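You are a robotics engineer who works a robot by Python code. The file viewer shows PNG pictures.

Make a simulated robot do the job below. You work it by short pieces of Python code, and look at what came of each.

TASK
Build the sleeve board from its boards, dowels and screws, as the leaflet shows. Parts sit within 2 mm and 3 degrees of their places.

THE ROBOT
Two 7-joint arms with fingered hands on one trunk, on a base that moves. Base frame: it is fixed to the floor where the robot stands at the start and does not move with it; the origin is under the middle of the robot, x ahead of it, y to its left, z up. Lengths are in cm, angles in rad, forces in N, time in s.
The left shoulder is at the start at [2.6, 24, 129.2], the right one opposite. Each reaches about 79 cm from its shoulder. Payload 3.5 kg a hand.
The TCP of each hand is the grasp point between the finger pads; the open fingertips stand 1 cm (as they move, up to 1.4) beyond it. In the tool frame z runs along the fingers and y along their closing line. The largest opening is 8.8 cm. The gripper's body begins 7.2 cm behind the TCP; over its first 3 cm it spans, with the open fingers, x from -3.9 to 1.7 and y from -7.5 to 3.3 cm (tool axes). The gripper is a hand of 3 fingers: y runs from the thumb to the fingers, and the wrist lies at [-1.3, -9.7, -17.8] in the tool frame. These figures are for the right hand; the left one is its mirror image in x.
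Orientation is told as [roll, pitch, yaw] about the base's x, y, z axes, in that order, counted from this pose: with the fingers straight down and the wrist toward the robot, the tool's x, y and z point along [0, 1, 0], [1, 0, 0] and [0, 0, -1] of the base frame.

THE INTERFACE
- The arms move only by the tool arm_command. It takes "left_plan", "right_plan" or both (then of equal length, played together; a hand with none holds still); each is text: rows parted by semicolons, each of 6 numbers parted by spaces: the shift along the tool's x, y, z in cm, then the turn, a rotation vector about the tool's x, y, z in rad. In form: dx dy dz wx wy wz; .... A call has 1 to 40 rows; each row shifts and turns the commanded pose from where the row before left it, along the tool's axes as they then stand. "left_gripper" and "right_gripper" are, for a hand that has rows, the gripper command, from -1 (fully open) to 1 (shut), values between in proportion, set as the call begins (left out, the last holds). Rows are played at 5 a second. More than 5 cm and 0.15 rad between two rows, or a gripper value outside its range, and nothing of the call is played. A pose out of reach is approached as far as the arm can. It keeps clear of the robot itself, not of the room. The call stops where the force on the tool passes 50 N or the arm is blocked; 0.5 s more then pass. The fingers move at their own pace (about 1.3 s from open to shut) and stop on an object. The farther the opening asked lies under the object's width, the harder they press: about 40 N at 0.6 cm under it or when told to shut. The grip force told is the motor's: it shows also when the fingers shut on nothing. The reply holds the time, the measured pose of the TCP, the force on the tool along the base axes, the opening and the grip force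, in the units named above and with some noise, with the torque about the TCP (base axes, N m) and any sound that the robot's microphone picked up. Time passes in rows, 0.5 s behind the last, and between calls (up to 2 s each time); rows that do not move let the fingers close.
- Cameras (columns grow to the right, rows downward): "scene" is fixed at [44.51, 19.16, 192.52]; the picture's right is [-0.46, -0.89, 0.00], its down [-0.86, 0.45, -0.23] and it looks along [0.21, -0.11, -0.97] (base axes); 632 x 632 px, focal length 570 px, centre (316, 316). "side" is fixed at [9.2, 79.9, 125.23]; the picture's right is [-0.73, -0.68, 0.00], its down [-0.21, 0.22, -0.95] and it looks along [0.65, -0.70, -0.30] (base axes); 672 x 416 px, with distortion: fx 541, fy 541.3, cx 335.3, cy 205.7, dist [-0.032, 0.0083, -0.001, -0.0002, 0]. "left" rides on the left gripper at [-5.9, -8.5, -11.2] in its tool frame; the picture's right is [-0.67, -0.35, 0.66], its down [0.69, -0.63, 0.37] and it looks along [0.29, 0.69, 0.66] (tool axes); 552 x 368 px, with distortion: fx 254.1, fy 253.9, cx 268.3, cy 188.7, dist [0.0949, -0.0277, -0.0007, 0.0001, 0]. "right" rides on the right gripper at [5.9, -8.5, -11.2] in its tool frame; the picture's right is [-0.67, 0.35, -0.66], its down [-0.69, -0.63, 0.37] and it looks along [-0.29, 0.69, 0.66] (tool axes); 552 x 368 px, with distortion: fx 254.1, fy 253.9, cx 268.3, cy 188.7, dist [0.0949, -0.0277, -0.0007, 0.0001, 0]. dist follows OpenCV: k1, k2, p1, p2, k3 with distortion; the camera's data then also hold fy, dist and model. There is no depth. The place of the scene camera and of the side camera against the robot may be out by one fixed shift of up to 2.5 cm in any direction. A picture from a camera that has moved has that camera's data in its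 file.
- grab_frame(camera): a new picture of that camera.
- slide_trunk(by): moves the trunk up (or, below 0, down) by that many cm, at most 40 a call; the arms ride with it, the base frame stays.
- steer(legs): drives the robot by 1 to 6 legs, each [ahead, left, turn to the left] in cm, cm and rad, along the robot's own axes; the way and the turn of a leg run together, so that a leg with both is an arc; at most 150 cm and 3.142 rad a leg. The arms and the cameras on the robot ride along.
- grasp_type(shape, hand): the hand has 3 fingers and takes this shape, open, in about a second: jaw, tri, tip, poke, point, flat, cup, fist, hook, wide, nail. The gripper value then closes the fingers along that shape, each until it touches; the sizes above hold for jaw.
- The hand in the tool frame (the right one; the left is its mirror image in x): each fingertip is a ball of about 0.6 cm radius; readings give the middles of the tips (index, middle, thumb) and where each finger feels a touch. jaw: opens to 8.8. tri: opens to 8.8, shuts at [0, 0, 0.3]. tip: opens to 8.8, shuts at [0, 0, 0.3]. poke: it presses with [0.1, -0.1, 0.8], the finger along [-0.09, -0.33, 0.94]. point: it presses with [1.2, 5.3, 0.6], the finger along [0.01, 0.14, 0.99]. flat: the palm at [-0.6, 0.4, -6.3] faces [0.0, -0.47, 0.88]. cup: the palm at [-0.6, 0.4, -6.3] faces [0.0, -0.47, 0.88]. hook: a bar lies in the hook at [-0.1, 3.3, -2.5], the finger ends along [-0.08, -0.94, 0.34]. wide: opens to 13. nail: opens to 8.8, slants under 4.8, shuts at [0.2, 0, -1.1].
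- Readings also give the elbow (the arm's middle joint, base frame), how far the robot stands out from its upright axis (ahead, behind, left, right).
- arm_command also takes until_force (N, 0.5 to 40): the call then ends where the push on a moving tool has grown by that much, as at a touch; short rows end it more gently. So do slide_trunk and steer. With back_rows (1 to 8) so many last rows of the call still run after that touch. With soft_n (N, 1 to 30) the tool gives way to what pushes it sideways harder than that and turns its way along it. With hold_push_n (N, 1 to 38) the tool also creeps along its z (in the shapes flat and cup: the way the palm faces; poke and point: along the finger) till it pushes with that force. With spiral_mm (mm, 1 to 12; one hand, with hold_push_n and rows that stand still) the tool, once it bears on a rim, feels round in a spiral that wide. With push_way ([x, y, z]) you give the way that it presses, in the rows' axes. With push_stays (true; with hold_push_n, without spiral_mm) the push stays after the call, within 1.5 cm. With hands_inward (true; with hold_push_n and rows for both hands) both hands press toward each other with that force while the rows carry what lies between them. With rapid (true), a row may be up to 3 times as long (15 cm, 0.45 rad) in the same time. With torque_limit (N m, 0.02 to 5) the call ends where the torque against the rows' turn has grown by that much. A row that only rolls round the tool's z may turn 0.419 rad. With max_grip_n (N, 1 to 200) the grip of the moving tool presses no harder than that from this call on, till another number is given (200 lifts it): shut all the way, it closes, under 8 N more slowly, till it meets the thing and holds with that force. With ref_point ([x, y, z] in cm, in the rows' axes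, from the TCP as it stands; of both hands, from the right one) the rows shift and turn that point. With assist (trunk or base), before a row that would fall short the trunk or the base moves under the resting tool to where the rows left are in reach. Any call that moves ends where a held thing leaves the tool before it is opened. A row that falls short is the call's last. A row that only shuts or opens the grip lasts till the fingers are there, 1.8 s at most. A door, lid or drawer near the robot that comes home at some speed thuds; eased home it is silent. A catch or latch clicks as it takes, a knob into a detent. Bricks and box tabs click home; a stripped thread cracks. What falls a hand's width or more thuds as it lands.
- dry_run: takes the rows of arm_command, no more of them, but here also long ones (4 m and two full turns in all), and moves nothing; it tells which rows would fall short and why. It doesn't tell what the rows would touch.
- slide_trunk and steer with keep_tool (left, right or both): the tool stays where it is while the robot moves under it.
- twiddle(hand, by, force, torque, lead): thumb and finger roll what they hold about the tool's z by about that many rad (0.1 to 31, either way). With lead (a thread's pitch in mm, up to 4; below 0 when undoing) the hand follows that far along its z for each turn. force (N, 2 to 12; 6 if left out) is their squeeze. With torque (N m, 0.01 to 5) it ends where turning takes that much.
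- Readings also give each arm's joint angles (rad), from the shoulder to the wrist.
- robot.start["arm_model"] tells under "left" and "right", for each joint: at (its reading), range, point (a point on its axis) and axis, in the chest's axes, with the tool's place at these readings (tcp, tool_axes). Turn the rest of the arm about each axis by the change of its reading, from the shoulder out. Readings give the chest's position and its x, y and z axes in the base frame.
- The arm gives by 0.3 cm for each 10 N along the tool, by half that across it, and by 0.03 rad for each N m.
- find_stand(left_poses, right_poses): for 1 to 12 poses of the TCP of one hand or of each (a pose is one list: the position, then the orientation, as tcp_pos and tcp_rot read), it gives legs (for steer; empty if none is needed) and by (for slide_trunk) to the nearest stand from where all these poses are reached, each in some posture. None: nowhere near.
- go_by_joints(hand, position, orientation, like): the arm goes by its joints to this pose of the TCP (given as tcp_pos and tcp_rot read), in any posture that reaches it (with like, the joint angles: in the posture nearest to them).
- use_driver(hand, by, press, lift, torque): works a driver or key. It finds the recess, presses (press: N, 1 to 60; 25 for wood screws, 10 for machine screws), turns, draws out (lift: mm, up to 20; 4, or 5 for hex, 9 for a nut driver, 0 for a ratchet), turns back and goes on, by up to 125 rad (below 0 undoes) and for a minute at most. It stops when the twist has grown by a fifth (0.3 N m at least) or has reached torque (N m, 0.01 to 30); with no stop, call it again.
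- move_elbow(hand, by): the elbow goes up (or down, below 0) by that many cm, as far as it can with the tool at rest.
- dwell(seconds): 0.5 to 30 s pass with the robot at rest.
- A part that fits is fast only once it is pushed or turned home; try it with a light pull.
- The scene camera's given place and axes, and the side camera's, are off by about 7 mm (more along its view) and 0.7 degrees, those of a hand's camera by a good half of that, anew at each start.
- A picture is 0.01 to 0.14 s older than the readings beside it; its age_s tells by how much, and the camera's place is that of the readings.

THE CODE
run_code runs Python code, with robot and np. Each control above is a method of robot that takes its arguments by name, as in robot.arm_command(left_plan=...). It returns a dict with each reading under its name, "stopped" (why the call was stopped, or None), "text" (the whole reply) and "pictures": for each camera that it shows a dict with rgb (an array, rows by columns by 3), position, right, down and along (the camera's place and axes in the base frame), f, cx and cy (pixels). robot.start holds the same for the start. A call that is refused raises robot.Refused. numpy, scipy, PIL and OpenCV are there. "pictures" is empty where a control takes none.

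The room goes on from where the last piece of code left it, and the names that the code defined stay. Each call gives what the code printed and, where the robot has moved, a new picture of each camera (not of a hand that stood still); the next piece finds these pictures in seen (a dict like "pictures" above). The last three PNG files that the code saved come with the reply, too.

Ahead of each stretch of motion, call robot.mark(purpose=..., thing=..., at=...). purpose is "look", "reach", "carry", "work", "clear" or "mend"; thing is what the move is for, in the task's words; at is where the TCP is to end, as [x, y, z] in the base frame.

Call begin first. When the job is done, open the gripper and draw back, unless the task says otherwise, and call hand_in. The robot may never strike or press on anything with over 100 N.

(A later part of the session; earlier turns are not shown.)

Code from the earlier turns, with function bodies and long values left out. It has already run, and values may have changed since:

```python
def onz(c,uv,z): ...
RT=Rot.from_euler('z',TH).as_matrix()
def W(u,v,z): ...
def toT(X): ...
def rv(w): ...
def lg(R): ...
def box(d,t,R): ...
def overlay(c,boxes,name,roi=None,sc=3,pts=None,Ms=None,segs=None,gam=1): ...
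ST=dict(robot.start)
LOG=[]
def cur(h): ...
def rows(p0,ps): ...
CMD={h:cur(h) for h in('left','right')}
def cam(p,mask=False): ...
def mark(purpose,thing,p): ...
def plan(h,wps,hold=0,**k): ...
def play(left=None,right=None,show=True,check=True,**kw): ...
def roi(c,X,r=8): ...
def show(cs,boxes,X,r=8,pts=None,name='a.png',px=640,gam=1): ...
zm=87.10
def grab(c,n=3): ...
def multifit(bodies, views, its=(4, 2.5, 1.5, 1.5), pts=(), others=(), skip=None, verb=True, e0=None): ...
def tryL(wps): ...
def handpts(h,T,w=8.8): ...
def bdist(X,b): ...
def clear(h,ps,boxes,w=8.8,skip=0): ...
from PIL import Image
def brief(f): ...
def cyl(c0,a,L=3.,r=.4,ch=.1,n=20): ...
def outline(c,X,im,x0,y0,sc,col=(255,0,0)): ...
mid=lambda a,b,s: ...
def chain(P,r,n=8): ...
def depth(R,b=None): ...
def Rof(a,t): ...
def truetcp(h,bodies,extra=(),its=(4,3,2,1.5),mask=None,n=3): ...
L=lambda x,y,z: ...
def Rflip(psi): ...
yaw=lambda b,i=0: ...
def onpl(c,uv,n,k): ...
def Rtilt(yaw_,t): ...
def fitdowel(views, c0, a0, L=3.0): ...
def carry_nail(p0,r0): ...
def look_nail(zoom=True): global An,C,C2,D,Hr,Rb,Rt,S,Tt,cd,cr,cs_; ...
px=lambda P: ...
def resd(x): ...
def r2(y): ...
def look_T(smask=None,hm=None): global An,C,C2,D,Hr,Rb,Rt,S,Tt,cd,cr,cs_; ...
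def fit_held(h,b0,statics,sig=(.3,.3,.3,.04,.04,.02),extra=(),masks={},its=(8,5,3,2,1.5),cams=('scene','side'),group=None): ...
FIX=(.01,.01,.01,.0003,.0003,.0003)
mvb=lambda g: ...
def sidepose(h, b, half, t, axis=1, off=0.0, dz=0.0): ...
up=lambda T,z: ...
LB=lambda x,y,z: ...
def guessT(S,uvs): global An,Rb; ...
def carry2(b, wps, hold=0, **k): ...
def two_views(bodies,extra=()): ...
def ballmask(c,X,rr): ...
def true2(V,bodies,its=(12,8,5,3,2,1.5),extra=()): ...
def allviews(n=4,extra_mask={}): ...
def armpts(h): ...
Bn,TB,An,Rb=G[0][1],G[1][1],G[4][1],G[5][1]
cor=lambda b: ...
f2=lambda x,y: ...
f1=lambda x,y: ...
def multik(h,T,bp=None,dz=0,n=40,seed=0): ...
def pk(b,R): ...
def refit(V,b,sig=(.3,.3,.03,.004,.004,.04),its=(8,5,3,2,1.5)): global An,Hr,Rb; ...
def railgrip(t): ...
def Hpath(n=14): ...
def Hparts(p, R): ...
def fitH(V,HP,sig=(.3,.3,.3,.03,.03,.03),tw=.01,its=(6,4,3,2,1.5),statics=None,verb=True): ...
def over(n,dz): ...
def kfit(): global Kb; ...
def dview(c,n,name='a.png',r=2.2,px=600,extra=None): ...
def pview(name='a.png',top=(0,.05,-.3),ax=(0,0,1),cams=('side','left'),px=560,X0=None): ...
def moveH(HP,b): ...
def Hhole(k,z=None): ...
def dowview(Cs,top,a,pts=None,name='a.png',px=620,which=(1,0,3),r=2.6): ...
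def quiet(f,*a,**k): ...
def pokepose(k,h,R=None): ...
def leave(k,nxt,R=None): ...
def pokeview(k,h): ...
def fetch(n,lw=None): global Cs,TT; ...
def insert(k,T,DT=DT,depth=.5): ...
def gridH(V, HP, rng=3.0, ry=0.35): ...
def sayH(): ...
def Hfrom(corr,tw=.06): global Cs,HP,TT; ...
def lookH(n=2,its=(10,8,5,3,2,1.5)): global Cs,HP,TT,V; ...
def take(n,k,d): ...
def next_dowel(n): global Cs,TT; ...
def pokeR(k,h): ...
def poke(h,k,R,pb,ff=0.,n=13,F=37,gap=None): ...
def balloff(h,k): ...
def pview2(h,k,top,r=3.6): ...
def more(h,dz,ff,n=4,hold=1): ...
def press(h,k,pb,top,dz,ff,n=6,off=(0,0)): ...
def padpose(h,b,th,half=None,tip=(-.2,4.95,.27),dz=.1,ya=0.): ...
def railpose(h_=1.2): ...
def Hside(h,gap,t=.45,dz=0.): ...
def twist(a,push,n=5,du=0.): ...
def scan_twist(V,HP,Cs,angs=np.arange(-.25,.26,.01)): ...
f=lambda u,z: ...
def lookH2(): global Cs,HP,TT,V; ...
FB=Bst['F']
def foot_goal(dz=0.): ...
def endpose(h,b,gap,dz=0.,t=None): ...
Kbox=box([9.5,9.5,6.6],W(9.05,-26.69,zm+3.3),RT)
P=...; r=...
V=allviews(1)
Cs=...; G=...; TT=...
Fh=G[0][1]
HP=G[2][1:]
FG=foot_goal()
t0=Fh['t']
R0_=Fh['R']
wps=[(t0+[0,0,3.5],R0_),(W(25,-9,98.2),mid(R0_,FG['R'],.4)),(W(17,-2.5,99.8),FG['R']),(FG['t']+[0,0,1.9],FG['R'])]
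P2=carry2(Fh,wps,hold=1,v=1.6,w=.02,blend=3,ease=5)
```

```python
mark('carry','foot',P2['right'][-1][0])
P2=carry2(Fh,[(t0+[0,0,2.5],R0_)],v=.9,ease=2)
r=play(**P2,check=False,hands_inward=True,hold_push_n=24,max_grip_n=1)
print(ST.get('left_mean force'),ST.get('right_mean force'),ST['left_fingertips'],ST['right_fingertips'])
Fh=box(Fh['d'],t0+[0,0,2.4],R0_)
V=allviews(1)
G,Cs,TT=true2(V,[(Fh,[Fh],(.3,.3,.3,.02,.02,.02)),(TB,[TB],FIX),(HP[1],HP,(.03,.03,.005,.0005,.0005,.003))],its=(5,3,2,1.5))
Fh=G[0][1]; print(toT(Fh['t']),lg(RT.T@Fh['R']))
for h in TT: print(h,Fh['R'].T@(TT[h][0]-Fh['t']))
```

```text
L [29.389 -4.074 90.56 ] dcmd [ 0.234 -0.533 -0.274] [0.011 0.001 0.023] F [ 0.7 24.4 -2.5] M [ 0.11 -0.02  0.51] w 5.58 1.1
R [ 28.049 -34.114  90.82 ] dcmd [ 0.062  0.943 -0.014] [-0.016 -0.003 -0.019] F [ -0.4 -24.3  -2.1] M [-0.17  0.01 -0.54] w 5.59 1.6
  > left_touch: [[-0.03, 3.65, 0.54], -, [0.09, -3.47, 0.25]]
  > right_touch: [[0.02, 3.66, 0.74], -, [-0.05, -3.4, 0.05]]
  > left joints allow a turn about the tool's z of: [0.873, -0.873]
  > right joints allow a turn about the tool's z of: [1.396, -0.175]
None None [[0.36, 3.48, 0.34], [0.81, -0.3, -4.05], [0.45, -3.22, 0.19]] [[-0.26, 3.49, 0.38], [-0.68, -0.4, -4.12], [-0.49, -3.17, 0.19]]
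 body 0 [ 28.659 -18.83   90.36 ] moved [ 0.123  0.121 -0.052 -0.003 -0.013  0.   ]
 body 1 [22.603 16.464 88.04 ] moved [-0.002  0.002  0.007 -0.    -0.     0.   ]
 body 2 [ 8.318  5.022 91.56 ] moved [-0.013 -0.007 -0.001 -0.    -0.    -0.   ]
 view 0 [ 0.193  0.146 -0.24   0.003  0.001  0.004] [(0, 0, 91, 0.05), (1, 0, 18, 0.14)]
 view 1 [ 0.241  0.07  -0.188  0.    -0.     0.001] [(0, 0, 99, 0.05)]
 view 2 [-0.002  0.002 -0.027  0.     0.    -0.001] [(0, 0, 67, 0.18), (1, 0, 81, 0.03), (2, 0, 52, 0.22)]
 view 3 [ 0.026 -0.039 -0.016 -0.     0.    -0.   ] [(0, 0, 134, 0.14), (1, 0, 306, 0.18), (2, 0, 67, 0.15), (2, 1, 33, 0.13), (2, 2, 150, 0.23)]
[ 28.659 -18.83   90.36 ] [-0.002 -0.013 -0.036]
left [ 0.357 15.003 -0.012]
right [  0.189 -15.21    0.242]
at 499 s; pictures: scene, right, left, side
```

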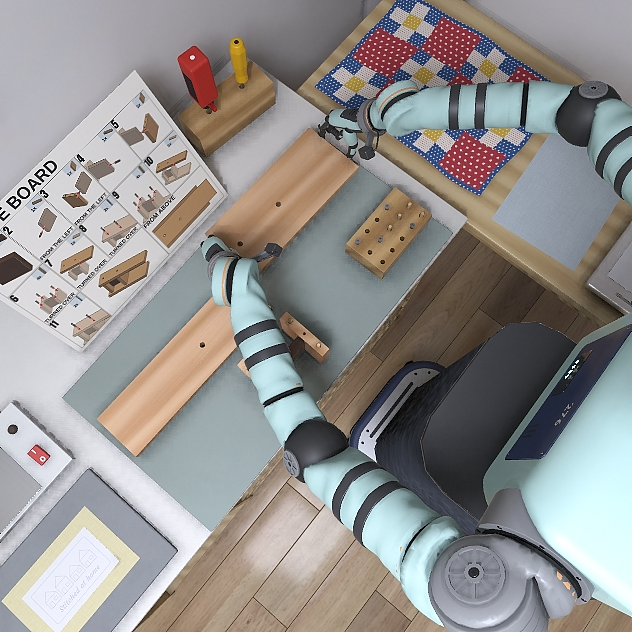

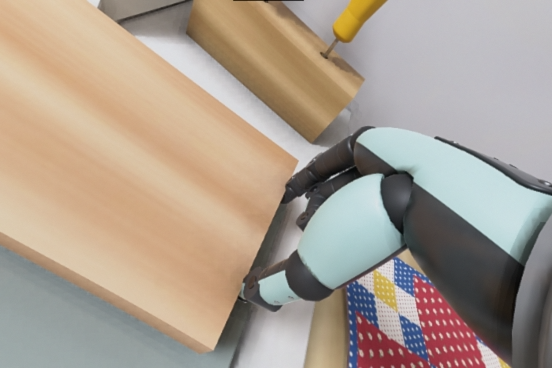

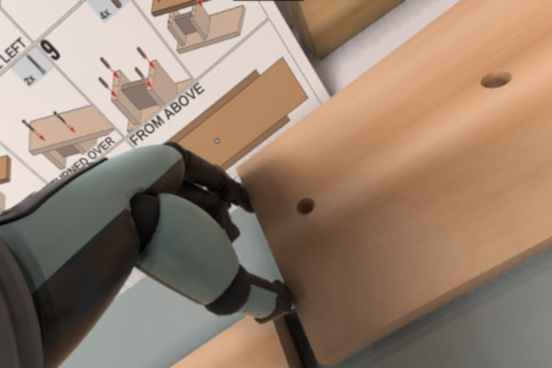

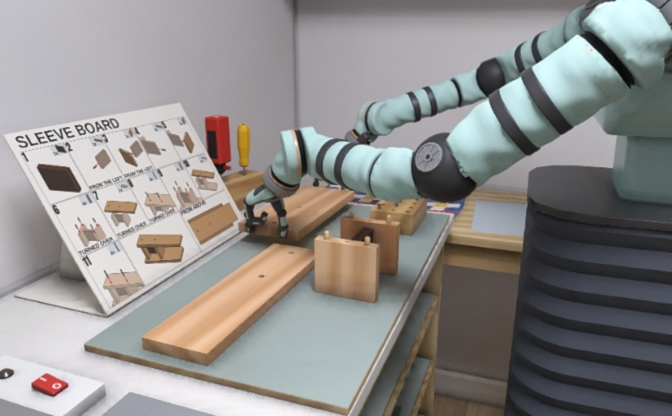

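```python
FG=foot_goal(); t0=Fh['t']; R0_=Fh['R']
wps=[(W(25,-10,98.2),mid(R0_,FG['R'],.4)),(W(17,-2.5,99.8),FG['R']),(FG['t']+[0,0,2.],FG['R'])]
P2=carry2(Fh,wps,hold=0,v=1.8,w=.02,blend=3,ease=4); print(len(P2['left']))
r=play(**P2,check=False,hands_inward=True,hold_push_n=22,max_grip_n=1)
print(ST['left_fingertips'],ST['right_fingertips'])
Fh=box(Fh['d'],FG['t']+[0,0,2.],FG['R'])
def lookF(sig=(.4,.4,.3,.02,.02,.02),its=(8,5,3,2,1.5),n=1,hs=(.05,.05,.005,.0005,.0005,.005)):
    global V,Cs,TT,Fh,HP,FG
    V=allviews(n)
    G,Cs,TT=true2(V,[(Fh,[Fh],sig),(TB,[TB],FIX),(HP[1],HP,hs)],its=its)
    Fh=G[0][1]; HP=G[2][1:]; FG=foot_goal(); print('foot',toT(Fh['t']),lg(RT.T@Fh['R'])); sayH()
    print('off goal',(Fh['t']-FG['t'])@RT,lg(Fh['R']@FG['R'].T)@RT)
    for nm,y in(('B',12.05),('A',1.25)):
        print(' ',nm,[np.round((Fh['t']+Fh['R']@[x,y,-.9]-FG['t']-FG['R']@[x,y,-.9])@RT,2) for x in(-3.3,3.3)])
    for h in TT: print(h,Fh['R'].T@(TT[h][0]-Fh['t']))
if not r.get('stopped'): lookF()
show([Cs[2],Cs[3]],[Fh]+HP,Fh['t']-[0,0,3],r=20)
```

```text
22
STOPPED: stopped in row 12 (left hand): the held thing left the tool; the commanded pose is now the measured one
L [23.974  6.346 98.84 ] dcmd [15.364 -7.372 -0.679] [-0.003 -0.006  0.008] F [-0.1 -0.2  0.5] M [0.02 0.02 0.  ] w 5.51 0.0
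R [ 22.476 -23.606  99.02 ] dcmd [15.171 -5.812 -0.436] [-0.007 -0.012  0.003] F [ 0.1 -0.3  0.3] M [-0.   -0.05  0.  ] w 5.51 0.1
  > left joints allow a turn about the tool's z of: [1.745, -2.094]
  > right joints allow a turn about the tool's z of: [1.222, -0.524]
  > stopped in row 12 (left hand): the held thing left the tool; the commanded pose is now the measured one
[[0.0, 3.34, 0.38], [0.78, -0.33, -3.99], [0.04, -3.35, 0.28]] [[0.06, 3.32, 0.29], [-0.69, -0.33, -4.0], [0.08, -3.32, 0.33]]
at 501 s; pictures: scene, right, left, side, a.png
```

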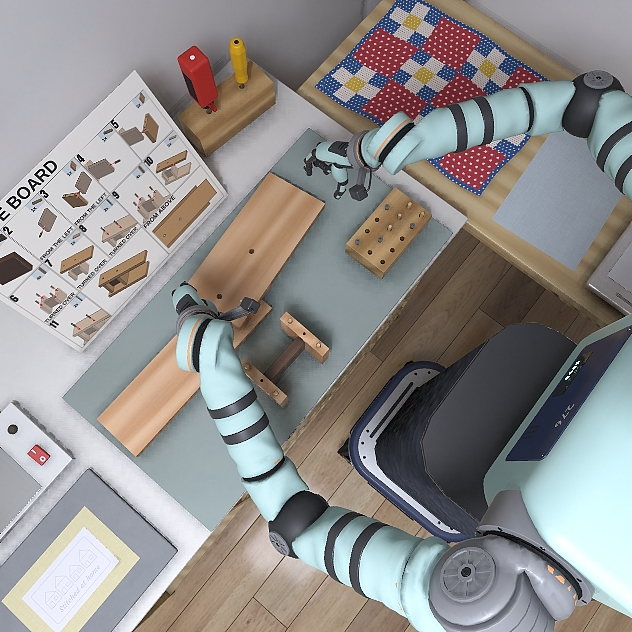

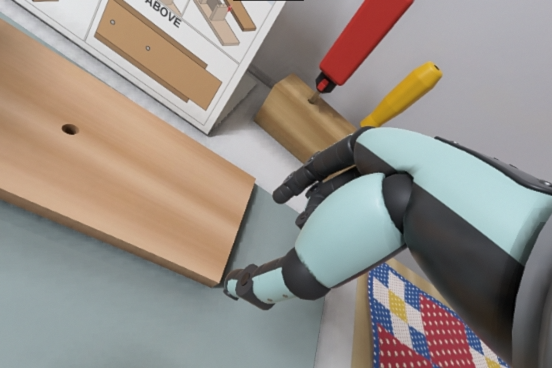

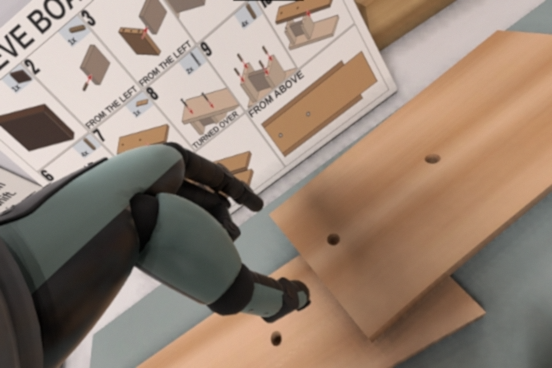

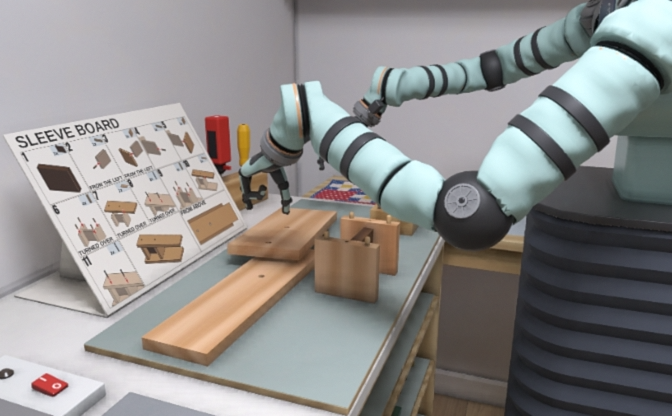

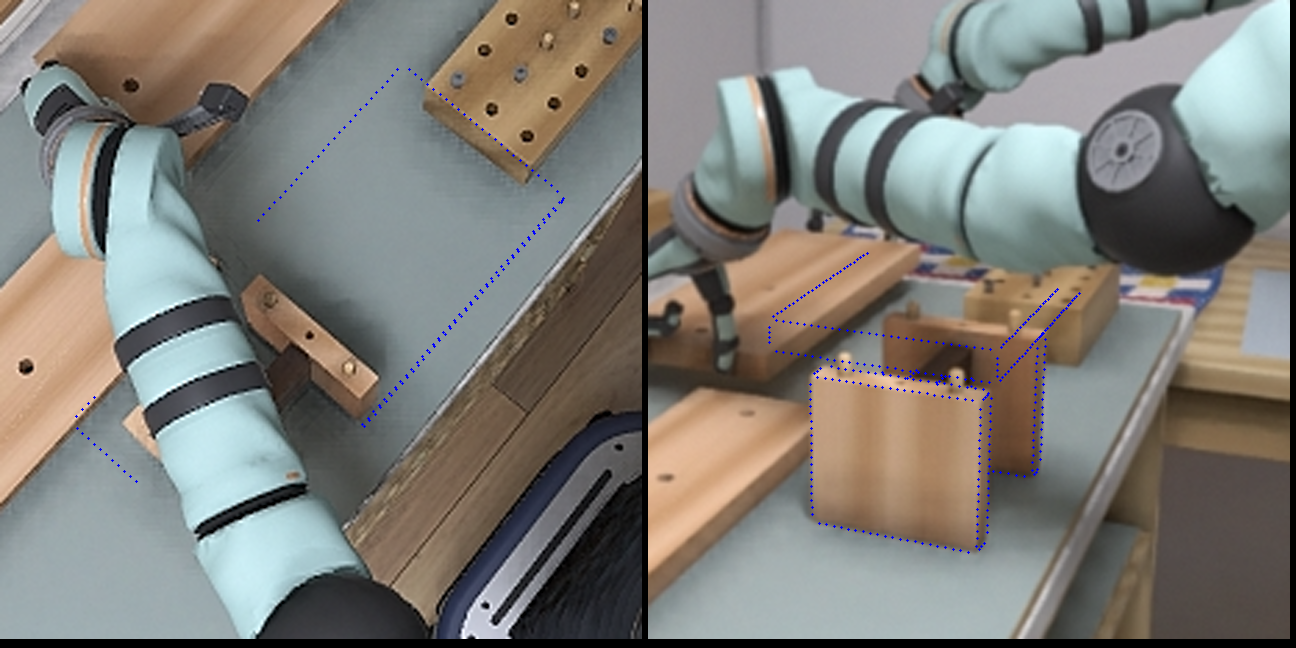

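```python
print(type(LOG),len(LOG),type(LOG[-1]))
import re
def lsum(t):
    o={}
    for l in t.split('\n'):
        if ':' in l: k,v=l.split(':',1); o[k]=v.strip()
    return o
for i,t in enumerate(LOG):
    t=t if isinstance(t,str) else t['text']
    o=lsum(t)
    if 'left_touch' in o and 'right_touch' in o or 'left the tool' in t:
        print(i,o.get('clock'),[l for l in t.split('\n') if l.startswith('stopped') or 'heard' in l])
        for h in('left','right'): print('   ',h[0],o.get(h+'_shape'),np.round(toT(np.array(eval(o[h+'_tcp_pos']))),2),'F',np.round(np.array(eval(o[h+'_contact_force']))@RT,1),'M',np.round(np.array(eval(o[h+'_ft_torque']))@RT,2),o[h+'_grip_width'],o[h+'_gripper_force'],o[h+'_fingertips'],o.get(h+'_touch'))
```

```text
, -4.09], [-0.01, -2.16, 0.22]] None
    r tip [  7.64  10.31 101.26] F [ 0.1 -0.4 -0.3] M [-0.01  0.03  0.  ] 2.96 0.0 [[0.07, 2.1, 0.36], [-0.7, -0.4, -4.0], [0.02, -2.06, 0.15]] None
148 337.1 []
    l jaw [ 4.88  2.39 98.84] F [-1.8  4.6  0. ] M [0.02 0.15 0.02] 1.16 23.6 [[-0.62, 1.17, 0.37], [0.94, 1.13, 0.22], [-0.14, -1.31, 0.21]] [[-0.56, 0.88, 0.41], [0.83, 0.7, 0.25], [-0.16, -1.0, 0.09]]
    r poke [  7.86   0.48 100.44] F [ 5.7 -7.4 23.2] M [ 0.01 -0.09 -0.03] 0.01 0.0 [[0.5, -0.22, 0.16], [-0.84, -0.28, -3.98], [0.58, -0.27, -3.31]] [[0.33, 0.0, 0.81], -, -]
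152 345.2 []
    l jaw [ 4.85  2.22 98.76] F [-0.3  1.1  1.3] M [0.08 0.14 0.03] 1.15 24.0 [[-0.39, 1.03, 0.3], [0.9, 1.13, 0.26], [-0.06, -1.36, 0.17]] [[-0.43, 0.84, 0.4], [0.92, 0.71, 0.28], [0.01, -0.99, 0.1]]
    r jaw [ 8.22  0.45 93.68] F [0.8 0.4 0.2] M [ 0.01 -0.01  0.  ] 0.97 25.9 [[0.45, 1.01, 0.33], [-1.0, 1.08, 0.21], [0.03, -1.39, 0.21]] [[0.52, 0.65, 0.46], [-1.01, 0.71, 0.32], [0.01, -1.1, 0.15]]
153 346.1 []
    l jaw [ 5.01  2.25 98.99] F [ 0.8 -0.4 -7.3] M [0.07 0.14 0.03] 1.15 23.8 [[-0.37, 1.22, 0.4], [0.9, 1.13, 0.26], [-0.06, -1.36, 0.17]] [[-0.51, 0.83, 0.4], [0.9, 0.84, 0.34], [0.01, -1.02, 0.1]]
    r jaw [ 8.17  0.45 93.75] F [-0.3  0.6  3.9] M [ 0.05 -0.02  0.02] 0.92 25.9 [[0.45, 1.01, 0.33], [-1.06, 1.03, 0.3], [0.03, -1.36, 0.21]] [[0.47, 0.74, 0.46], [-0.98, 0.65, 0.25], [0.13, -1.09, 0.18]]
174 413.1 []
    l poke [ 8.74 11.42 96.84] F [-2.   0.9 14. ] M [-0.01 -0.01  0.01] 0.01 0.1 [[-0.18, -0.05, 0.18], [0.86, -0.26, -3.88], [-0.47, -0.35, -3.39]] [[0.08, 0.15, 0.72], -, -]
    r tri [ 8.14  0.13 99.55] F [-0.4  0.5 -0.2] M [-0.02  0.01  0.01] 0.0 4.9 [[0.73, 0.19, 0.27], [-0.77, 0.51, 0.4], [0.03, -0.67, 0.29]] [[0.33, 0.16, 0.27], [-0.41, 0.34, 0.36], [-0.04, -0.34, 0.34]]
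175 414.1 []
    l poke [ 8.58 11.49 96.95] F [-3.7  1.2 15. ] M [-0.   -0.05  0.01] 0.01 0.1 [[-0.15, 0.11, 0.23], [0.86, -0.26, -3.88], [-0.47, -0.35, -3.39]] [[0.01, 0.32, 0.75], -, -]
    r tri [ 8.09 -0.26 98.43] F [0.5 0.2 3.5] M [-0.   -0.03 -0.01] 0.0 5.0 [[0.73, 0.19, 0.27], [-0.77, 0.51, 0.4], [0.03, -0.67, 0.29]] [[0.27, 0.15, 0.32], [-0.47, 0.26, 0.57], [-0.01, -0.37, 0.29]]
176 418.7 []
    l poke [ 8.64 11.44 96.87] F [-2.5  2.8 13.7] M [-0.04 -0.05  0.02] 0.01 0.0 [[-0.15, 0.11, 0.23], [0.86, -0.26, -3.88], [-0.47, -0.35, -3.39]] [[0.12, 0.34, 0.78], -, -]
    r tri [ 11.88 -27.06  92.82] F [ 0.8  0.1 -0.1] M [0.02 0.   0.  ] 1.59 0.1 [[0.67, 1.4, 0.4], [-0.76, 1.45, 0.4], [0.03, -1.49, 0.26]] [-, -, [0.3, -1.79, 1.01]]
177 423.8 []
    l poke [ 8.95 11.18 96.92] F [ 1.9 -4.1 16.1] M [0.   0.05 0.01] 0.01 0.0 [[-0.26, -0.71, -0.13], [0.86, -0.26, -3.88], [-0.47, -0.35, -3.39]] [[-0.34, -0.55, 0.63], -, -]
    r tri [ 1.57  0.69 99.36] F [-0.2  0.4 -0.5] M [ 0.03 -0.02  0.01] 0.0 4.5 [[0.64, 0.22, 0.24], [-0.77, 0.64, 0.42], [0.15, -0.53, 0.28]] [[0.35, 0.22, 0.42], [-0.43, 0.49, 0.4], [0.0, -0.19, 0.29]]
178 425.0 []
    l poke [ 8.74 11.21 96.98] F [-0.9 -3.3 16. ] M [-0.    0.04 -0.01] 0.01 0.1 [[-0.23, -0.61, -0.08], [0.86, -0.26, -3.88], [-0.47, -0.35, -3.39]] [[-0.11, -0.64, 0.51], -, -]
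    r tri [ 1.59  1.   98.83] F [ 0.  -0.2  5.7] M [-0.02 -0.01  0.  ] 0.0 5.1 [[0.64, 0.22, 0.24], [-0.77, 0.64, 0.42], [0.17, -0.53, 0.09]] [[0.35, 0.4, 0.42], [-0.39, 0.5, 0.34], [-0.04, 0.01, 0.31]]
179 427.1 []
    l poke [ 8.76 11.24 96.99] F [-1.  -2.  15.1] M [0.01 0.06 0.01] 0.01 0.0 [[-0.31, -0.71, -0.01], [0.86, -0.26, -3.88], [-0.47, -0.35, -3.39]] [[-0.08, -0.58, 0.65], -, -]
    r tri [ 1.72  0.62 98.41] F [ 0.2 -0.5 -0.7] M [ 0.01 -0.01  0.03] 0.0 4.6 [[0.64, 0.22, 0.24], [-0.77, 0.64, 0.42], [0.17, -0.53, 0.09]] [[0.23, 0.28, 0.46], [-0.42, 0.53, 0.39], [0.02, 0.02, 0.31]]
180 427.6 []
    l poke [ 8.74 11.25 96.99] F [-1.5 -2.6 14.6] M [-0.04  0.11  0.02] 0.01 0.0 [[-0.31, -0.71, -0.01], [0.86, -0.26, -3.88], [-0.47, -0.35, -3.39]] [[-0.02, -0.64, 0.66], -, -]
    r tri [ 1.57  0.56 98.27] F [0.1 0.1 0.9] M [-0.01 -0.03 -0.01] 0.0 4.9 [[0.64, 0.22, 0.24], [-0.77, 0.64, 0.42], [0.17, -0.53, 0.09]] [[0.32, 0.28, 0.28], [-0.51, 0.51, 0.44], [0.03, -0.06, 0.31]]
184 435.6 []
    l poke [ 8.48 11.15 96.75] F [-2.  -6.  13.4] M [-0.02  0.06  0.05] 0.01 0.1 [[-0.32, -0.71, -0.14], [0.86, -0.26, -3.88], [-0.47, -0.35, -3.39]] [[-0.11, -0.56, 0.57], -, -]
    r poke [ 1.42  0.55 96.89] F [-2.   2.7 14.3] M [0.09 0.01 0.02] 0.0 0.1 [[0.12, -0.22, 0.24], [-0.75, -0.38, -3.98], [0.54, -0.3, -3.38]] [[0.16, 0.06, 0.77], -, -]
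186 439.6 []
    l poke [ 8.54 11.24 96.9 ] F [-0.8 -2.3 11.7] M [-0.02  0.03 -0.01] 0.01 0.1 [[-0.29, -0.63, 0.01], [0.86, -0.26, -3.88], [-0.47, -0.35, -3.39]] [[-0.29, -0.49, 0.56], -, -]
    r poke [ 8.53 -0.27 98.68] F [-2.6 -2.3 27.8] M [ 0.07 -0.07 -0.02] 0.0 0.0 [[0.25, 0.02, 0.15], [-0.81, -0.36, -3.88], [0.54, -0.3, -3.38]] [[-0.25, 0.06, 0.82], -, -]
187 441.0 []
    l poke [ 8.42 11.17 96.91] F [-0.7 -5.7 11.7] M [-0.04  0.07  0.  ] 0.01 0.1 [[-0.3, -0.67, -0.13], [0.86, -0.26, -3.88], [-0.47, -0.35, -3.39]] [[-0.13, -0.7, 0.51], -, -]
    r poke [ 8.9   0.06 97.94] F [ 4.2  3.1 42.9] M [0.01 0.04 0.  ] 0.0 0.0 [[0.28, -0.54, 0.04], [-0.81, -0.36, -3.88], [0.54, -0.3, -3.38]] [[-0.11, -0.4, 0.57], -, -]
189 444.9 []
    l poke [ 8.46 11.32 96.86] F [-1.1 -3.3 11.8] M [-0.04  0.04  0.05] 0.01 0.2 [[-0.34, -0.58, -0.1], [0.86, -0.26, -3.88], [-0.47, -0.35, -3.39]] [[-0.29, -0.58, 0.44], -, -]
    r poke [ 2.02  0.44 97.86] F [ 0.3 -0.8 37.5] M [ 0.06  0.04 -0.01] 0.0 0.2 [[0.19, -0.03, 0.17], [-0.81, -0.36, -3.88], [0.54, -0.3, -3.38]] [[0.24, -0.13, 0.42], -, -]
203 483.4 []
    l tip [ 6.07 12.74 92.35] F [ 3.3 30.7  1.2] M [ 0.27 -0.19  0.3 ] 3.59 0.1 [[0.05, 2.45, 0.36], [0.83, -0.32, -3.99], [0.15, -2.51, 0.18]] [[-0.06, 2.71, 1.02], -, [-0.06, -2.88, 0.98]]
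    r tip [ 5.32 -0.74 92.2 ] F [ -3.  -31.6   3.8] M [-0.24 -0.06 -0.19] 3.54 0.1 [[-0.02, 2.5, 0.29], [-0.74, -0.41, -3.98], [-0.35, -2.54, 0.31]] [[0.05, 2.7, 0.87], -, [0.01, -2.82, 0.83]]
204 485.8 []
    l tip [ 8.25 11.65 92.38] F [-0.9 19.   0.6] M [ 0.18 -0.02  0.37] 3.63 0.8 [[0.07, 2.54, 0.28], [0.86, -0.34, -4.09], [0.15, -2.51, 0.18]] [[-0.09, 2.64, 0.87], -, [-0.23, -2.54, 0.68]]
    r tip [ 7.85 -1.55 92.21] F [ -1.9 -18.8   1.5] M [-0.15  0.02 -0.3 ] 3.87 1.0 [[-0.02, 2.5, 0.29], [-0.7, -0.39, -4.06], [-0.36, -2.48, 0.21]] [[0.08, 2.65, 0.83], -, [-0.03, -2.66, 0.75]]
205 488.7 ['stopped in row 4 (right hand): the held thing left the tool; the commanded pose is now the measured one']
    l tip [ 8.35 12.56 92.44] F [ 0.4  0.7 -1.1] M [-0.01  0.01 -0.02] 3.71 0.0 [[0.05, 2.42, 0.4], [0.79, -0.29, -4.0], [-0.04, -2.53, 0.22]] None
    r tip [ 8.17 -3.1  92.52] F [-0.  -0.5  0.7] M [-0.04 -0.04 -0.01] 3.83 0.0 [[-0.04, 2.48, 0.29], [-0.68, -0.3, -3.89], [0.01, -2.51, 0.24]] None
209 497.0 []
    l tip [29.08 -4.07 88.24] F [ 0.5 19.3  1.2] M [0.09 0.01 0.12] 5.74 0.1 [[0.2, 3.41, 0.32], [0.79, -0.29, -4.0], [0.37, -3.39, 0.28]] [[0.01, 3.46, 0.53], -, [-0.13, -3.62, 0.17]]
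    r tip [ 27.96 -34.3   88.54] F [ -0.5 -21.    2. ] M [-0.14 -0.06 -0.4 ] 5.57 0.6 [[-0.33, 3.41, 0.31], [-0.68, -0.4, -4.12], [-0.46, -3.25, 0.19]] [[-0.02, 3.58, 0.7], -, [-0.02, -3.56, 0.09]]
210 498.6 []
    l tip [29.39 -4.07 90.56] F [ 0.7 24.4 -2.5] M [ 0.11 -0.02  0.51] 5.58 1.1 [[0.36, 3.48, 0.34], [0.81, -0.3, -4.05], [0.45, -3.22, 0.19]] [[-0.03, 3.65, 0.54], -, [0.09, -3.47, 0.25]]
    r tip [ 28.05 -34.11  90.82] F [ -0.4 -24.3  -2.1] M [-0.17  0.01 -0.54] 5.59 1.6 [[-0.26, 3.49, 0.38], [-0.68, -0.4, -4.12], [-0.49, -3.17, 0.19]] [[0.02, 3.66, 0.74], -, [-0.05, -3.4, 0.05]]
211 501.4 ['stopped in row 12 (left hand): the held thing left the tool; the commanded pose is now the measured one']
    l tip [23.97  6.35 98.84] F [-0.1 -0.2  0.5] M [0.02 0.02 0.  ] 5.51 0.0 [[0.0, 3.34, 0.38], [0.78, -0.33, -3.99], [0.04, -3.35, 0.28]] None
    r tip [ 22.48 -23.61  99.02] F [ 0.1 -0.3  0.3] M [-0.   -0.05  0.  ] 5.51 0.1 [[0.06, 3.32, 0.29], [-0.69, -0.33, -4.0], [0.08, -3.32, 0.33]] None
at 501 s; pictures: none, as the robot has not moved
```

```python
def showlog(i):
    t=LOG[i]; t=t if isinstance(t,str) else t['text']; o=lsum(t)
    print(i,o.get('clock'),[l for l in t.split('\n') if l.startswith('stopped') or 'heard' in l])
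    for h in('left','right'):
        if h+'_tcp_pos' in o: print('   ',h[0],o.get(h+'_shape'),np.round(toT(np.array(eval(o[h+'_tcp_pos']))),2),'F',np.round(np.array(eval(o[h+'_contact_force']))@RT,1),'M',np.round(np.array(eval(o[h+'_ft_torque']))@RT,2),o[h+'_grip_width'],o[h+'_gripper_force'],o[h+'_fingertips'],o.get(h+'_touch'))
idx=[i for i,t in enumerate(LOG) if 'left the tool' in (t if isinstance(t,str) else t['text'])]; print(idx)
for i in range(len(LOG)):
    t=LOG[i]; t=t if isinstance(t,str) else t['text']; o=lsum(t)
    if i<140 and o.get('left_shape')=='tip' and o.get('right_shape')=='tip' and ('left_touch' in o or i in idx or i-1 in idx): showlog(i)
```

```text
[63, 73, 88, 93, 108, 125, 129, 136, 205, 211]
133 289.4 []
    l tip [11.56 26.42 88.65] F [0.1 0.5 0.3] M [ 0.02 -0.05  0.02] 3.04 0.0 [[0.06, 2.07, 0.3], [0.74, -0.22, -3.99], [0.02, -2.1, 0.29]] [[-0.49, 2.13, 0.52], -, -]
    r tip [ 8.87 16.45 88.48] F [0.4 0.4 0.5] M [-0.01  0.02  0.01] 3.01 0.1 [[-0.01, 2.1, 0.27], [-0.8, -0.25, -3.97], [-0.02, -2.13, 0.25]] None
134 290.9 []
    l tip [11.54 26.29 88.67] F [2.9 6.7 0.9] M [ 0.04 -0.07  0.1 ] 2.85 0.1 [[0.13, 2.09, 0.42], [0.74, -0.22, -3.99], [0.08, -2.12, 0.18]] [[-0.17, 2.25, 0.85], -, [-0.39, -2.16, 0.42]]
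    r tip [ 8.94 16.49 88.57] F [-2.6 -7.8  1.6] M [-0.07 -0.    0.01] 2.7 0.0 [[-0.02, 1.92, 0.43], [-0.8, -0.25, -3.97], [-0.09, -2.22, 0.23]] [[0.33, 2.24, 0.88], -, [0.3, -2.3, 0.56]]
135 292.5 []
    l tip [11.72 26.3  90.67] F [ 2.   6.  -0.1] M [ 0.09 -0.    0.04] 2.01 4.4 [[-0.1, 0.78, 0.09], [0.79, -0.34, -4.46], [-0.09, -0.66, -0.14]] [[-0.41, 0.79, 0.71], -, [-0.55, -0.67, 0.11]]
    r tip [ 8.92 16.48 90.38] F [-3.  -5.2 -1. ] M [-0.02 -0.    0.03] 3.03 0.1 [[0.07, 2.1, 0.36], [-0.8, -0.25, -3.97], [-0.02, -2.26, 0.3]] [[0.37, 2.13, 0.59], -, [0.26, -2.53, 0.62]]
136 294.7 ['stopped in row 9 (left hand): the held thing left the tool; the commanded pose is now the measured one']
    l tip [ 11.23  20.41 101.11] F [0.4 0.6 0.9] M [-0.06  0.01  0.01] 2.82 0.0 [[-0.05, 2.15, 0.4], [0.67, -0.28, -4.09], [-0.01, -2.16, 0.22]] None
    r tip [  7.64  10.31 101.26] F [ 0.1 -0.4 -0.3] M [-0.01  0.03  0.  ] 2.96 0.0 [[0.07, 2.1, 0.36], [-0.7, -0.4, -4.0], [0.02, -2.06, 0.15]] None
137 296.8 []
    l tip [12.07 21.65 88.42] F [-0.2  0.7 -0.8] M [0.01 0.01 0.02] 0.0 10.1 [[-0.23, 0.08, 0.31], [0.75, -0.22, -4.26], [0.16, -0.63, 0.32]] None
    r tip [ 8.86 10.73 88.46] F [-0.1  0.5 -0.7] M [-0.01 -0.03  0.  ] 0.01 10.1 [[0.11, 0.22, 0.29], [-0.74, -0.29, -4.17], [-0.01, -0.51, 0.23]] None
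138 300.0 []
    l tip [11.83 21.17 92.12] F [ 3.1 13.1 -0.6] M [ 0.08  0.   -0.02] 0.0 10.3 [[-0.2, -0.11, 0.25], [0.75, -0.22, -4.26], [0.61, -0.25, 0.2]] [[-0.16, -0.05, 0.69], -, -]
    r tip [ 9.17 11.35 92.  ] F [ -3.3 -12.6  -0.4] M [-0.03  0.02 -0.04] 0.01 9.9 [[0.05, 0.31, 0.29], [-0.71, -0.18, -5.04], [-0.15, -0.43, 0.18]] None
at 501 s; pictures: none, as the robot has not moved
```

```python
V=allviews(2)
zt=zm+1.8
pts=[onz(V['left'],(270,215),zt+2.2),onz(V['left'],(371,340),zt+2.2),onz(V['right'],(256,178),zt),onz(V['right'],(215,280),zt)]
pts=[np.ravel(p) for p in pts]; print([toT(p) for p in pts])
cL=(pts[0]+pts[1])/2; cR=(pts[2]+pts[3])/2; e=(cL-cR); print(np.linalg.norm(e)); e/=np.linalg.norm(e); ex=np.cross(e,[0,0,1]); ex/=np.linalg.norm(ex); R=np.c_[ex,e,np.cross(ex,e)]
Fh=box(FB['d'],(cL+cR)/2-.9*R[:,2],R)
G,Cs,TT=true2(V,[(Fh,[Fh],(.5,.5,.2,.02,.003,.03)),(TB,[TB],(.2,.2,.003,.0003,.0003,.01)),(HP[1],HP,(.05,.05,.005,.0005,.0005,.005))],its=(10,6,4,3,2,1.5))
Fh=G[0][1]; TB2=G[1][1]; HP=G[2][1:]; print(toT(Fh['t']),lg(RT.T@Fh['R']),toT(TB2['t']),yaw(TB2)); sayH()
for h in TT: print(h,toT(TT[h][0]),(TT[h][0]-CMD[h][0])@RT)
show([Cs[2],Cs[3]],[Fh,TB2]+HP,Fh['t'],r=22)
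show([Cs[0],Cs[1]],[Fh,TB2]+HP,Fh['t'],r=22,name='b.png')
```

```text
[array([31.57 ,  7.09 , 91.113]), array([18.471,  5.375, 91.113]), array([ 35.466, -22.559,  88.913]), array([ 22.576, -23.884,  88.913])]
29.805433895673026
 body 0 [26.997 -8.401 89.257] moved [-0.015  0.027  0.142  0.009 -0.002 -0.004]
 body 1 [22.587 16.497 88.034] moved [-0.018  0.035  0.     0.    -0.     0.002]
 body 2 [ 8.298  5.034 91.56 ] moved [-0.033  0.005  0.    -0.     0.    -0.001]
 view 0 [ 0.114  0.111 -0.078 -0.002  0.002  0.   ] [(0, 0, 154, 0.07), (1, 0, 41, 0.04)]
 view 1 [ 0.019  0.207 -0.14   0.001 -0.002 -0.002] [(0, 0, 204, 0.05)]
 view 2 [-0.006  0.005 -0.044  0.     0.     0.   ] [(0, 0, 79, 0.04), (1, 0, 64, 0.04), (2, 0, 119, 0.18), (2, 1, 69, 0.13), (2, 2, 34, 0.21)]
 view 3 [ 0.018 -0.033 -0.029 -0.     0.    -0.   ] [(0, 0, 234, 0.11), (1, 0, 268, 0.18), (2, 0, 68, 0.19), (2, 1, 35, 0.08), (2, 2, 141, 0.22)]
[26.997 -8.401 89.257] [0.083 0.003 0.131] [22.587 16.497 88.034] -0.031950312901196785
A [ 8.052 -0.296 91.604] B [ 8.501 10.457 91.611] yaw -0.038 spacing 10.76 twists [-0.001, -0.035, 0.0]
left [24.064  6.434 98.74 ] [15.454 -7.283 -0.779]
right [ 22.512 -23.41   98.895] [15.207 -5.616 -0.561]
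at 501 s; pictures: a.png, b.png
```

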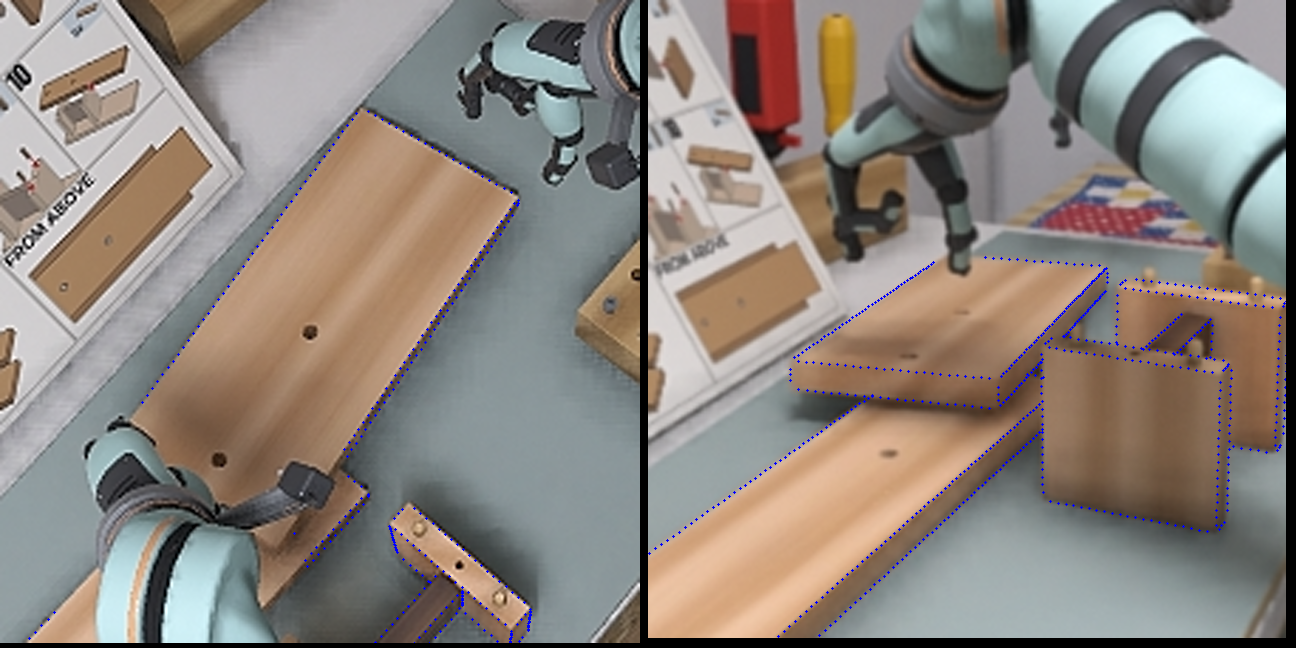

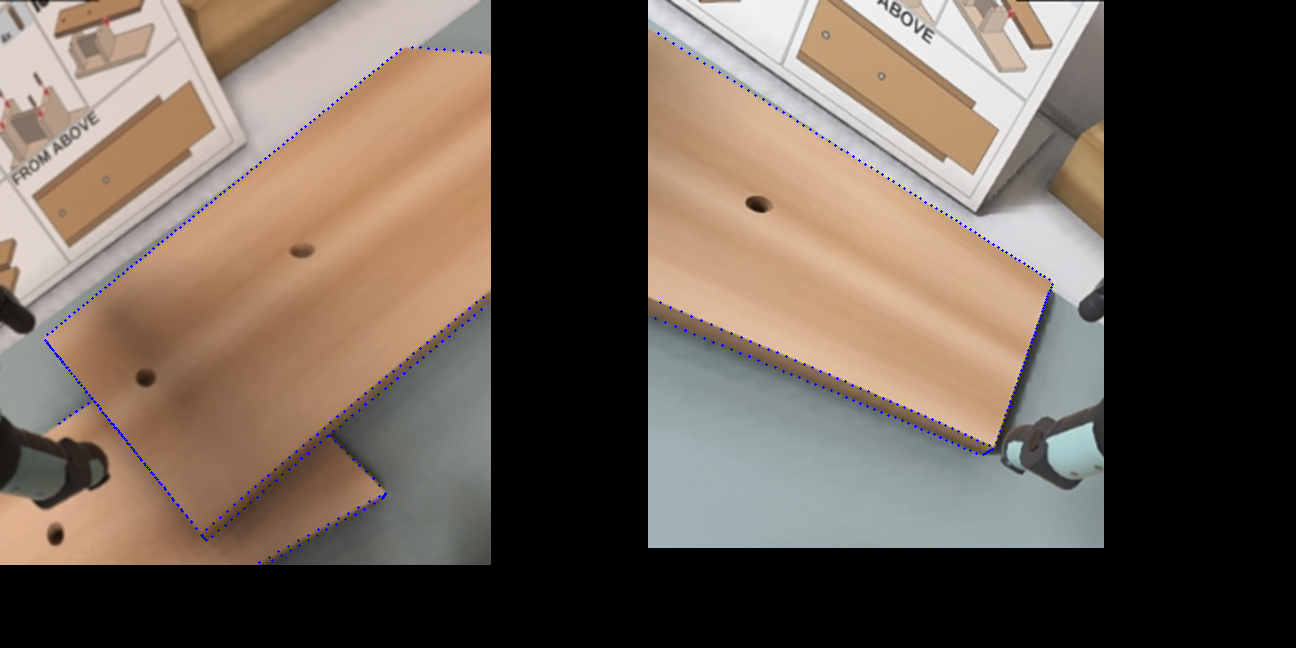

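```python
TB=TB2
for h in('left','right'): CMD[h]=(cur(h)[0]+.85*(TT[h][0]-cur(h)[0]),rv(.7*lg(TT[h][1]@cur(h)[1].T))@cur(h)[1])
def endpose2(h,b,gap,dz=0.,t=.27,off=.1,ty=2.47):
    s=1 if h=='left' else -1; n=b['R'][:,1]*s; e=b['R'][:,0]; u_=b['R'][:,2]
    z=-n*np.sin(t)-u_*np.cos(t); R=np.c_[np.cross(e,z),e,z]
    return b['t']+n*(b['d'][1]/2+.58+gap)+e*off+u_*dz-R@[0,ty,.33],R
mark('mend','foot',endpose2('right',Fh,0)[0])
P={h:plan(h,[endpose2(h,Fh,.9,dz=3.5),endpose2(h,Fh,.45,dz=z+.3),endpose2(h,Fh,.15,dz=z)],v=1.8,w=.06,blend=1.2,n=10) for h,z in(('left',0.),('right',.08))}
for h in P: clear(h,P[h],{'top':TB,'foot':Fh,'K':Kbox,'B':HP[2],'A':HP[0]},w=3.7); print(toT(P[h][-1][0]))
r=play(**P,left_gripper=.15,right_gripper=.15)
V=allviews(1)
G,Cs,TT=true2(V,[(Fh,[Fh],(.1,.1,.02,.002,.002,.005)),(TB,[TB],FIX)],its=(4,3,2,1.5),extra=HP); Fh=G[0][1]
for h in TT: print(h,Fh['R'].T@(TT[h][0]+TT[h][1]@np.array(ST[h+'_fingertips'][0])-Fh['t']),(TT[h][0]-CMD[h][0])@RT)
```

```text
left {'top': (0.9, 'row', 9, 'pt', 1), 'foot': (-0.4, 'row', 9, 'pt', 0), 'K': (23.7, 'row', 9, 'pt', 15), 'B': (4.0, 'row', 9, 'pt', 13), 'A': (5.1, 'row', 9, 'pt', 15)}
[22.588  6.892 90.875]
right {'top': (21.3, 'row', 9, 'pt', 0), 'foot': (-0.4, 'row', 9, 'pt', 0), 'K': (5.9, 'row', 9, 'pt', 13), 'B': (31.0, 'row', 0, 'pt', 15), 'A': (21.4, 'row', 9, 'pt', 15)}
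[ 26.712 -24.372  88.34 ]
L [22.497  6.68  90.91 ] dcmd [-0.091 -0.211  0.035] [ 0.003 -0.005  0.001] F [ 0.  -1.5  0.8] M [-0.02 -0.02 -0.02] w 3.78 0.1
R [ 26.607 -24.623  88.6  ] dcmd [-0.105 -0.251  0.26 ] [-0.     0.004  0.003] F [-0.7 -0.   0.1] M [0.01 0.01 0.  ] w 3.8 0.1
  > left joints allow a turn about the tool's z of: [1.92, -1.745]
  > right joints allow a turn about the tool's z of: [1.571, 0.0]
 body 0 [27.011 -8.56  89.254] moved [ 0.014 -0.159 -0.003  0.002 -0.     0.   ]
 body 1 [22.586 16.499 88.037] moved [-0.     0.001  0.003  0.    -0.    -0.   ]
 view 0 [ 0.264  0.142 -0.354 -0.002  0.006  0.001] [(0, 0, 150, 0.09), (1, 0, 46, 0.08)]
 view 1 [ 0.03   0.099 -0.194 -0.001 -0.003 -0.004] [(0, 0, 161, 0.08)]
 view 2 [-0.023  0.     0.023 -0.     0.     0.   ] [(0, 0, 79, 0.04), (1, 0, 72, 0.04)]
 view 3 [ 0.006 -0.015 -0.022 -0.     0.    -0.   ] [(0, 0, 145, 0.2), (1, 0, 264, 0.2)]
left [ 0.188 15.675 -0.534] [ 0.1   -0.089 -0.376]
right [  0.048 -15.716   0.232] [-0.04  -0.194  0.094]
at 504 s; pictures: scene, right, left, side
```

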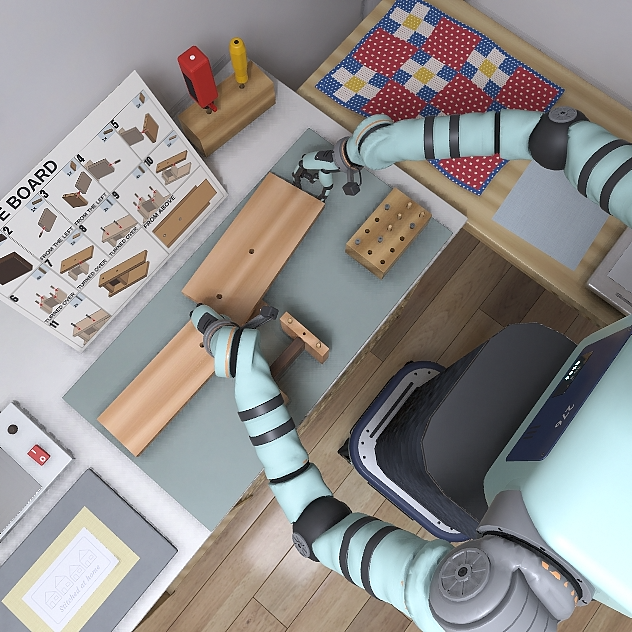

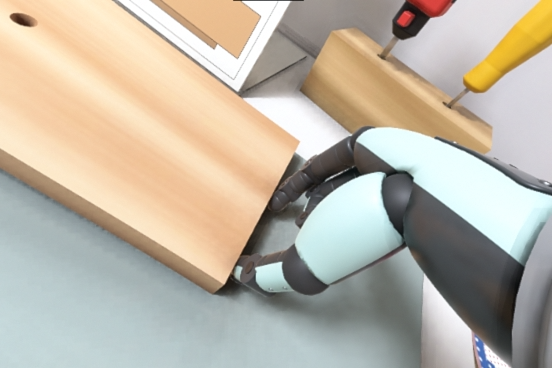

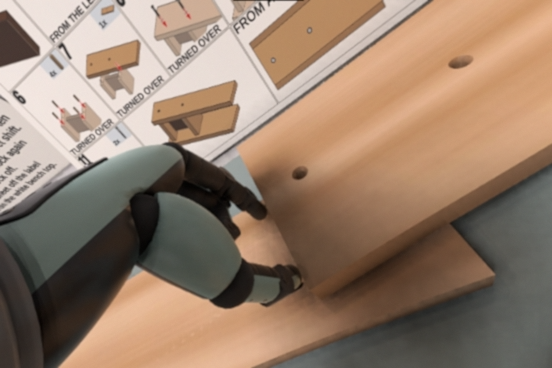

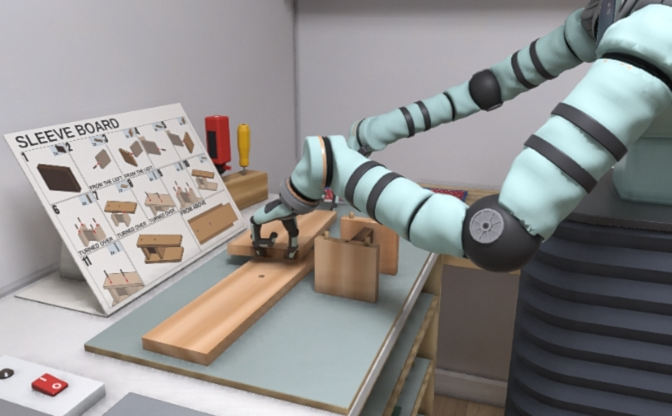

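```python
cs=cam(grab('side',6)); cs2=dict(cs,t=Cs[3]['t'],R=Cs[3]['R'])
tips=lambda h,T:np.array([T[0]+T[1]@np.array(t) for t in ST[h+'_fingertips']])
X=tips('left',cur('left'))
o1=overlay(cs2,[Fh],None,roi=roi(cs2,X[0]*.5+X[2]*.5,5),sc=9,pts=tips('left',cur('left')))
o2=overlay(cs2,[],None,roi=roi(cs2,X[0]*.5+X[2]*.5,5),sc=9,pts=tips('left',TT['left']),gam=.7)
Image.fromarray(np.concatenate([o1,o2],1)).save('a.png')
show([Cs[0],Cs[1]],[Fh,TB],Fh['t'],r=30,name='b.png',px=1000)
print(Fh['R'].T@(X[0]-Fh['t']),Fh['R'].T@(tips('right',cur('right'))[0]-Fh['t']))
```

```text
[-0.014 15.614 -0.101] [ -0.025 -15.741   0.393]
at 504 s; pictures: a.png
```

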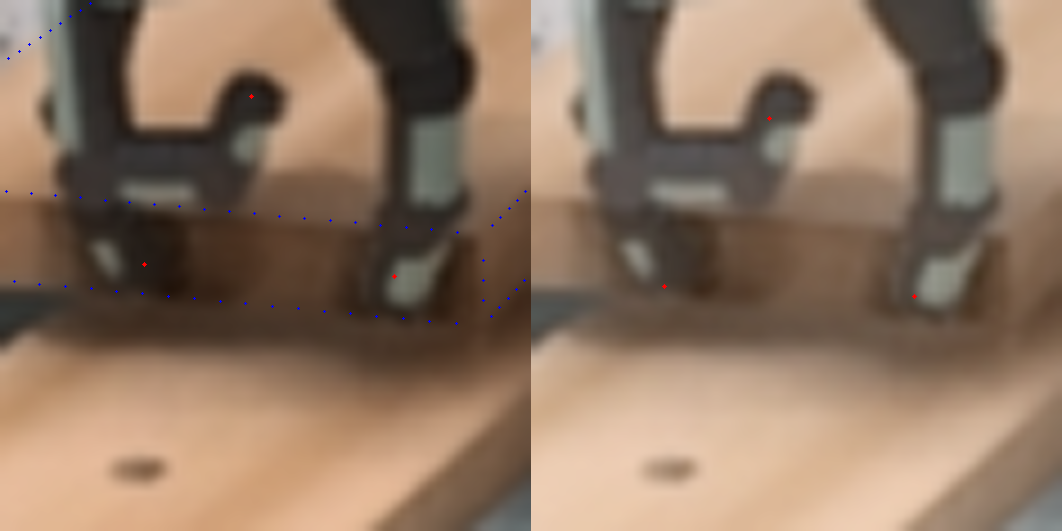

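```python
mark('mend','foot',CMD['right'][0]+[0,0,4])
r=play(right=[up(CMD['right'],-.28)],left=[CMD['left']],check=False,show=False); print(toT(cur('right')[0]))
P={h:[CMD[h]]*5 for h in('left','right')}
r=play(**P,check=False,hands_inward=True,hold_push_n=24,max_grip_n=1)
print(ST['left_fingertips'],ST['right_fingertips'])
Vf=allviews(1); 
G,Cs2=multifit([(Fh,[Fh],(.3,.3,.02,.002,.002,.01)),(TB,[TB],FIX)],[Vf['scene'],Vf['side']],its=(4,3,2,1.5),others=HP); Fh=G[0][1]
for h in('left','right'): print(h,[np.round(Fh['R'].T@(t-Fh['t']),2) for t in tips(h,cur(h))[[0,2]]])
```

```text
[ 26.581 -24.558  88.32 ]
L [22.667  5.956 90.84 ] dcmd [ 0.079 -0.936 -0.035] [ 0.016 -0.003  0.014] F [-3.5 23.9  2. ] M [0.11 0.04 0.3 ] w 3.78 0.0
R [ 26.565 -24.084  88.32 ] dcmd [-0.148  0.288  0.26 ] [-0.013 -0.002 -0.017] F [  1.8 -22.   -0.9] M [-0.11  0.11 -0.26] w 3.77 0.1
  > left_touch: [[-0.1, 2.58, 0.87], -, [-0.03, -2.62, 0.46]]
  > right_touch: [[0.12, 2.69, 0.71], -, [-0.07, -2.62, 0.48]]
  > left joints allow a turn about the tool's z of: [1.745, -1.745]
  > right joints allow a turn about the tool's z of: [1.396, 0.0]
[[0.06, 2.54, 0.35], [0.78, -0.33, -3.99], [0.23, -2.64, 0.2]] [[-0.11, 2.44, 0.3], [-0.69, -0.33, -4.0], [-0.34, -2.46, 0.2]]
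 body 0 [27.067 -8.416 89.248] moved [ 0.056  0.144 -0.006 -0.001 -0.001 -0.001]
 body 1 [22.586 16.498 88.037] moved [-0.     0.001  0.004  0.    -0.    -0.   ]
 view 0 [-0.008  0.003 -0.016  0.     0.     0.   ] [(0, 0, 76, 0.07), (1, 0, 75, 0.03)]
 view 1 [ 0.012 -0.026 -0.024 -0.     0.    -0.   ] [(0, 0, 146, 0.13), (1, 0, 266, 0.19)]
left [array([ 0.05, 14.91,  0.01]), array([-5.13, 15.04,  0.1 ])]
right [array([ -0.1 , -15.56,   0.06]), array([ -5.  , -15.73,   0.09])]
at 506 s; pictures: scene, right, left, side
```

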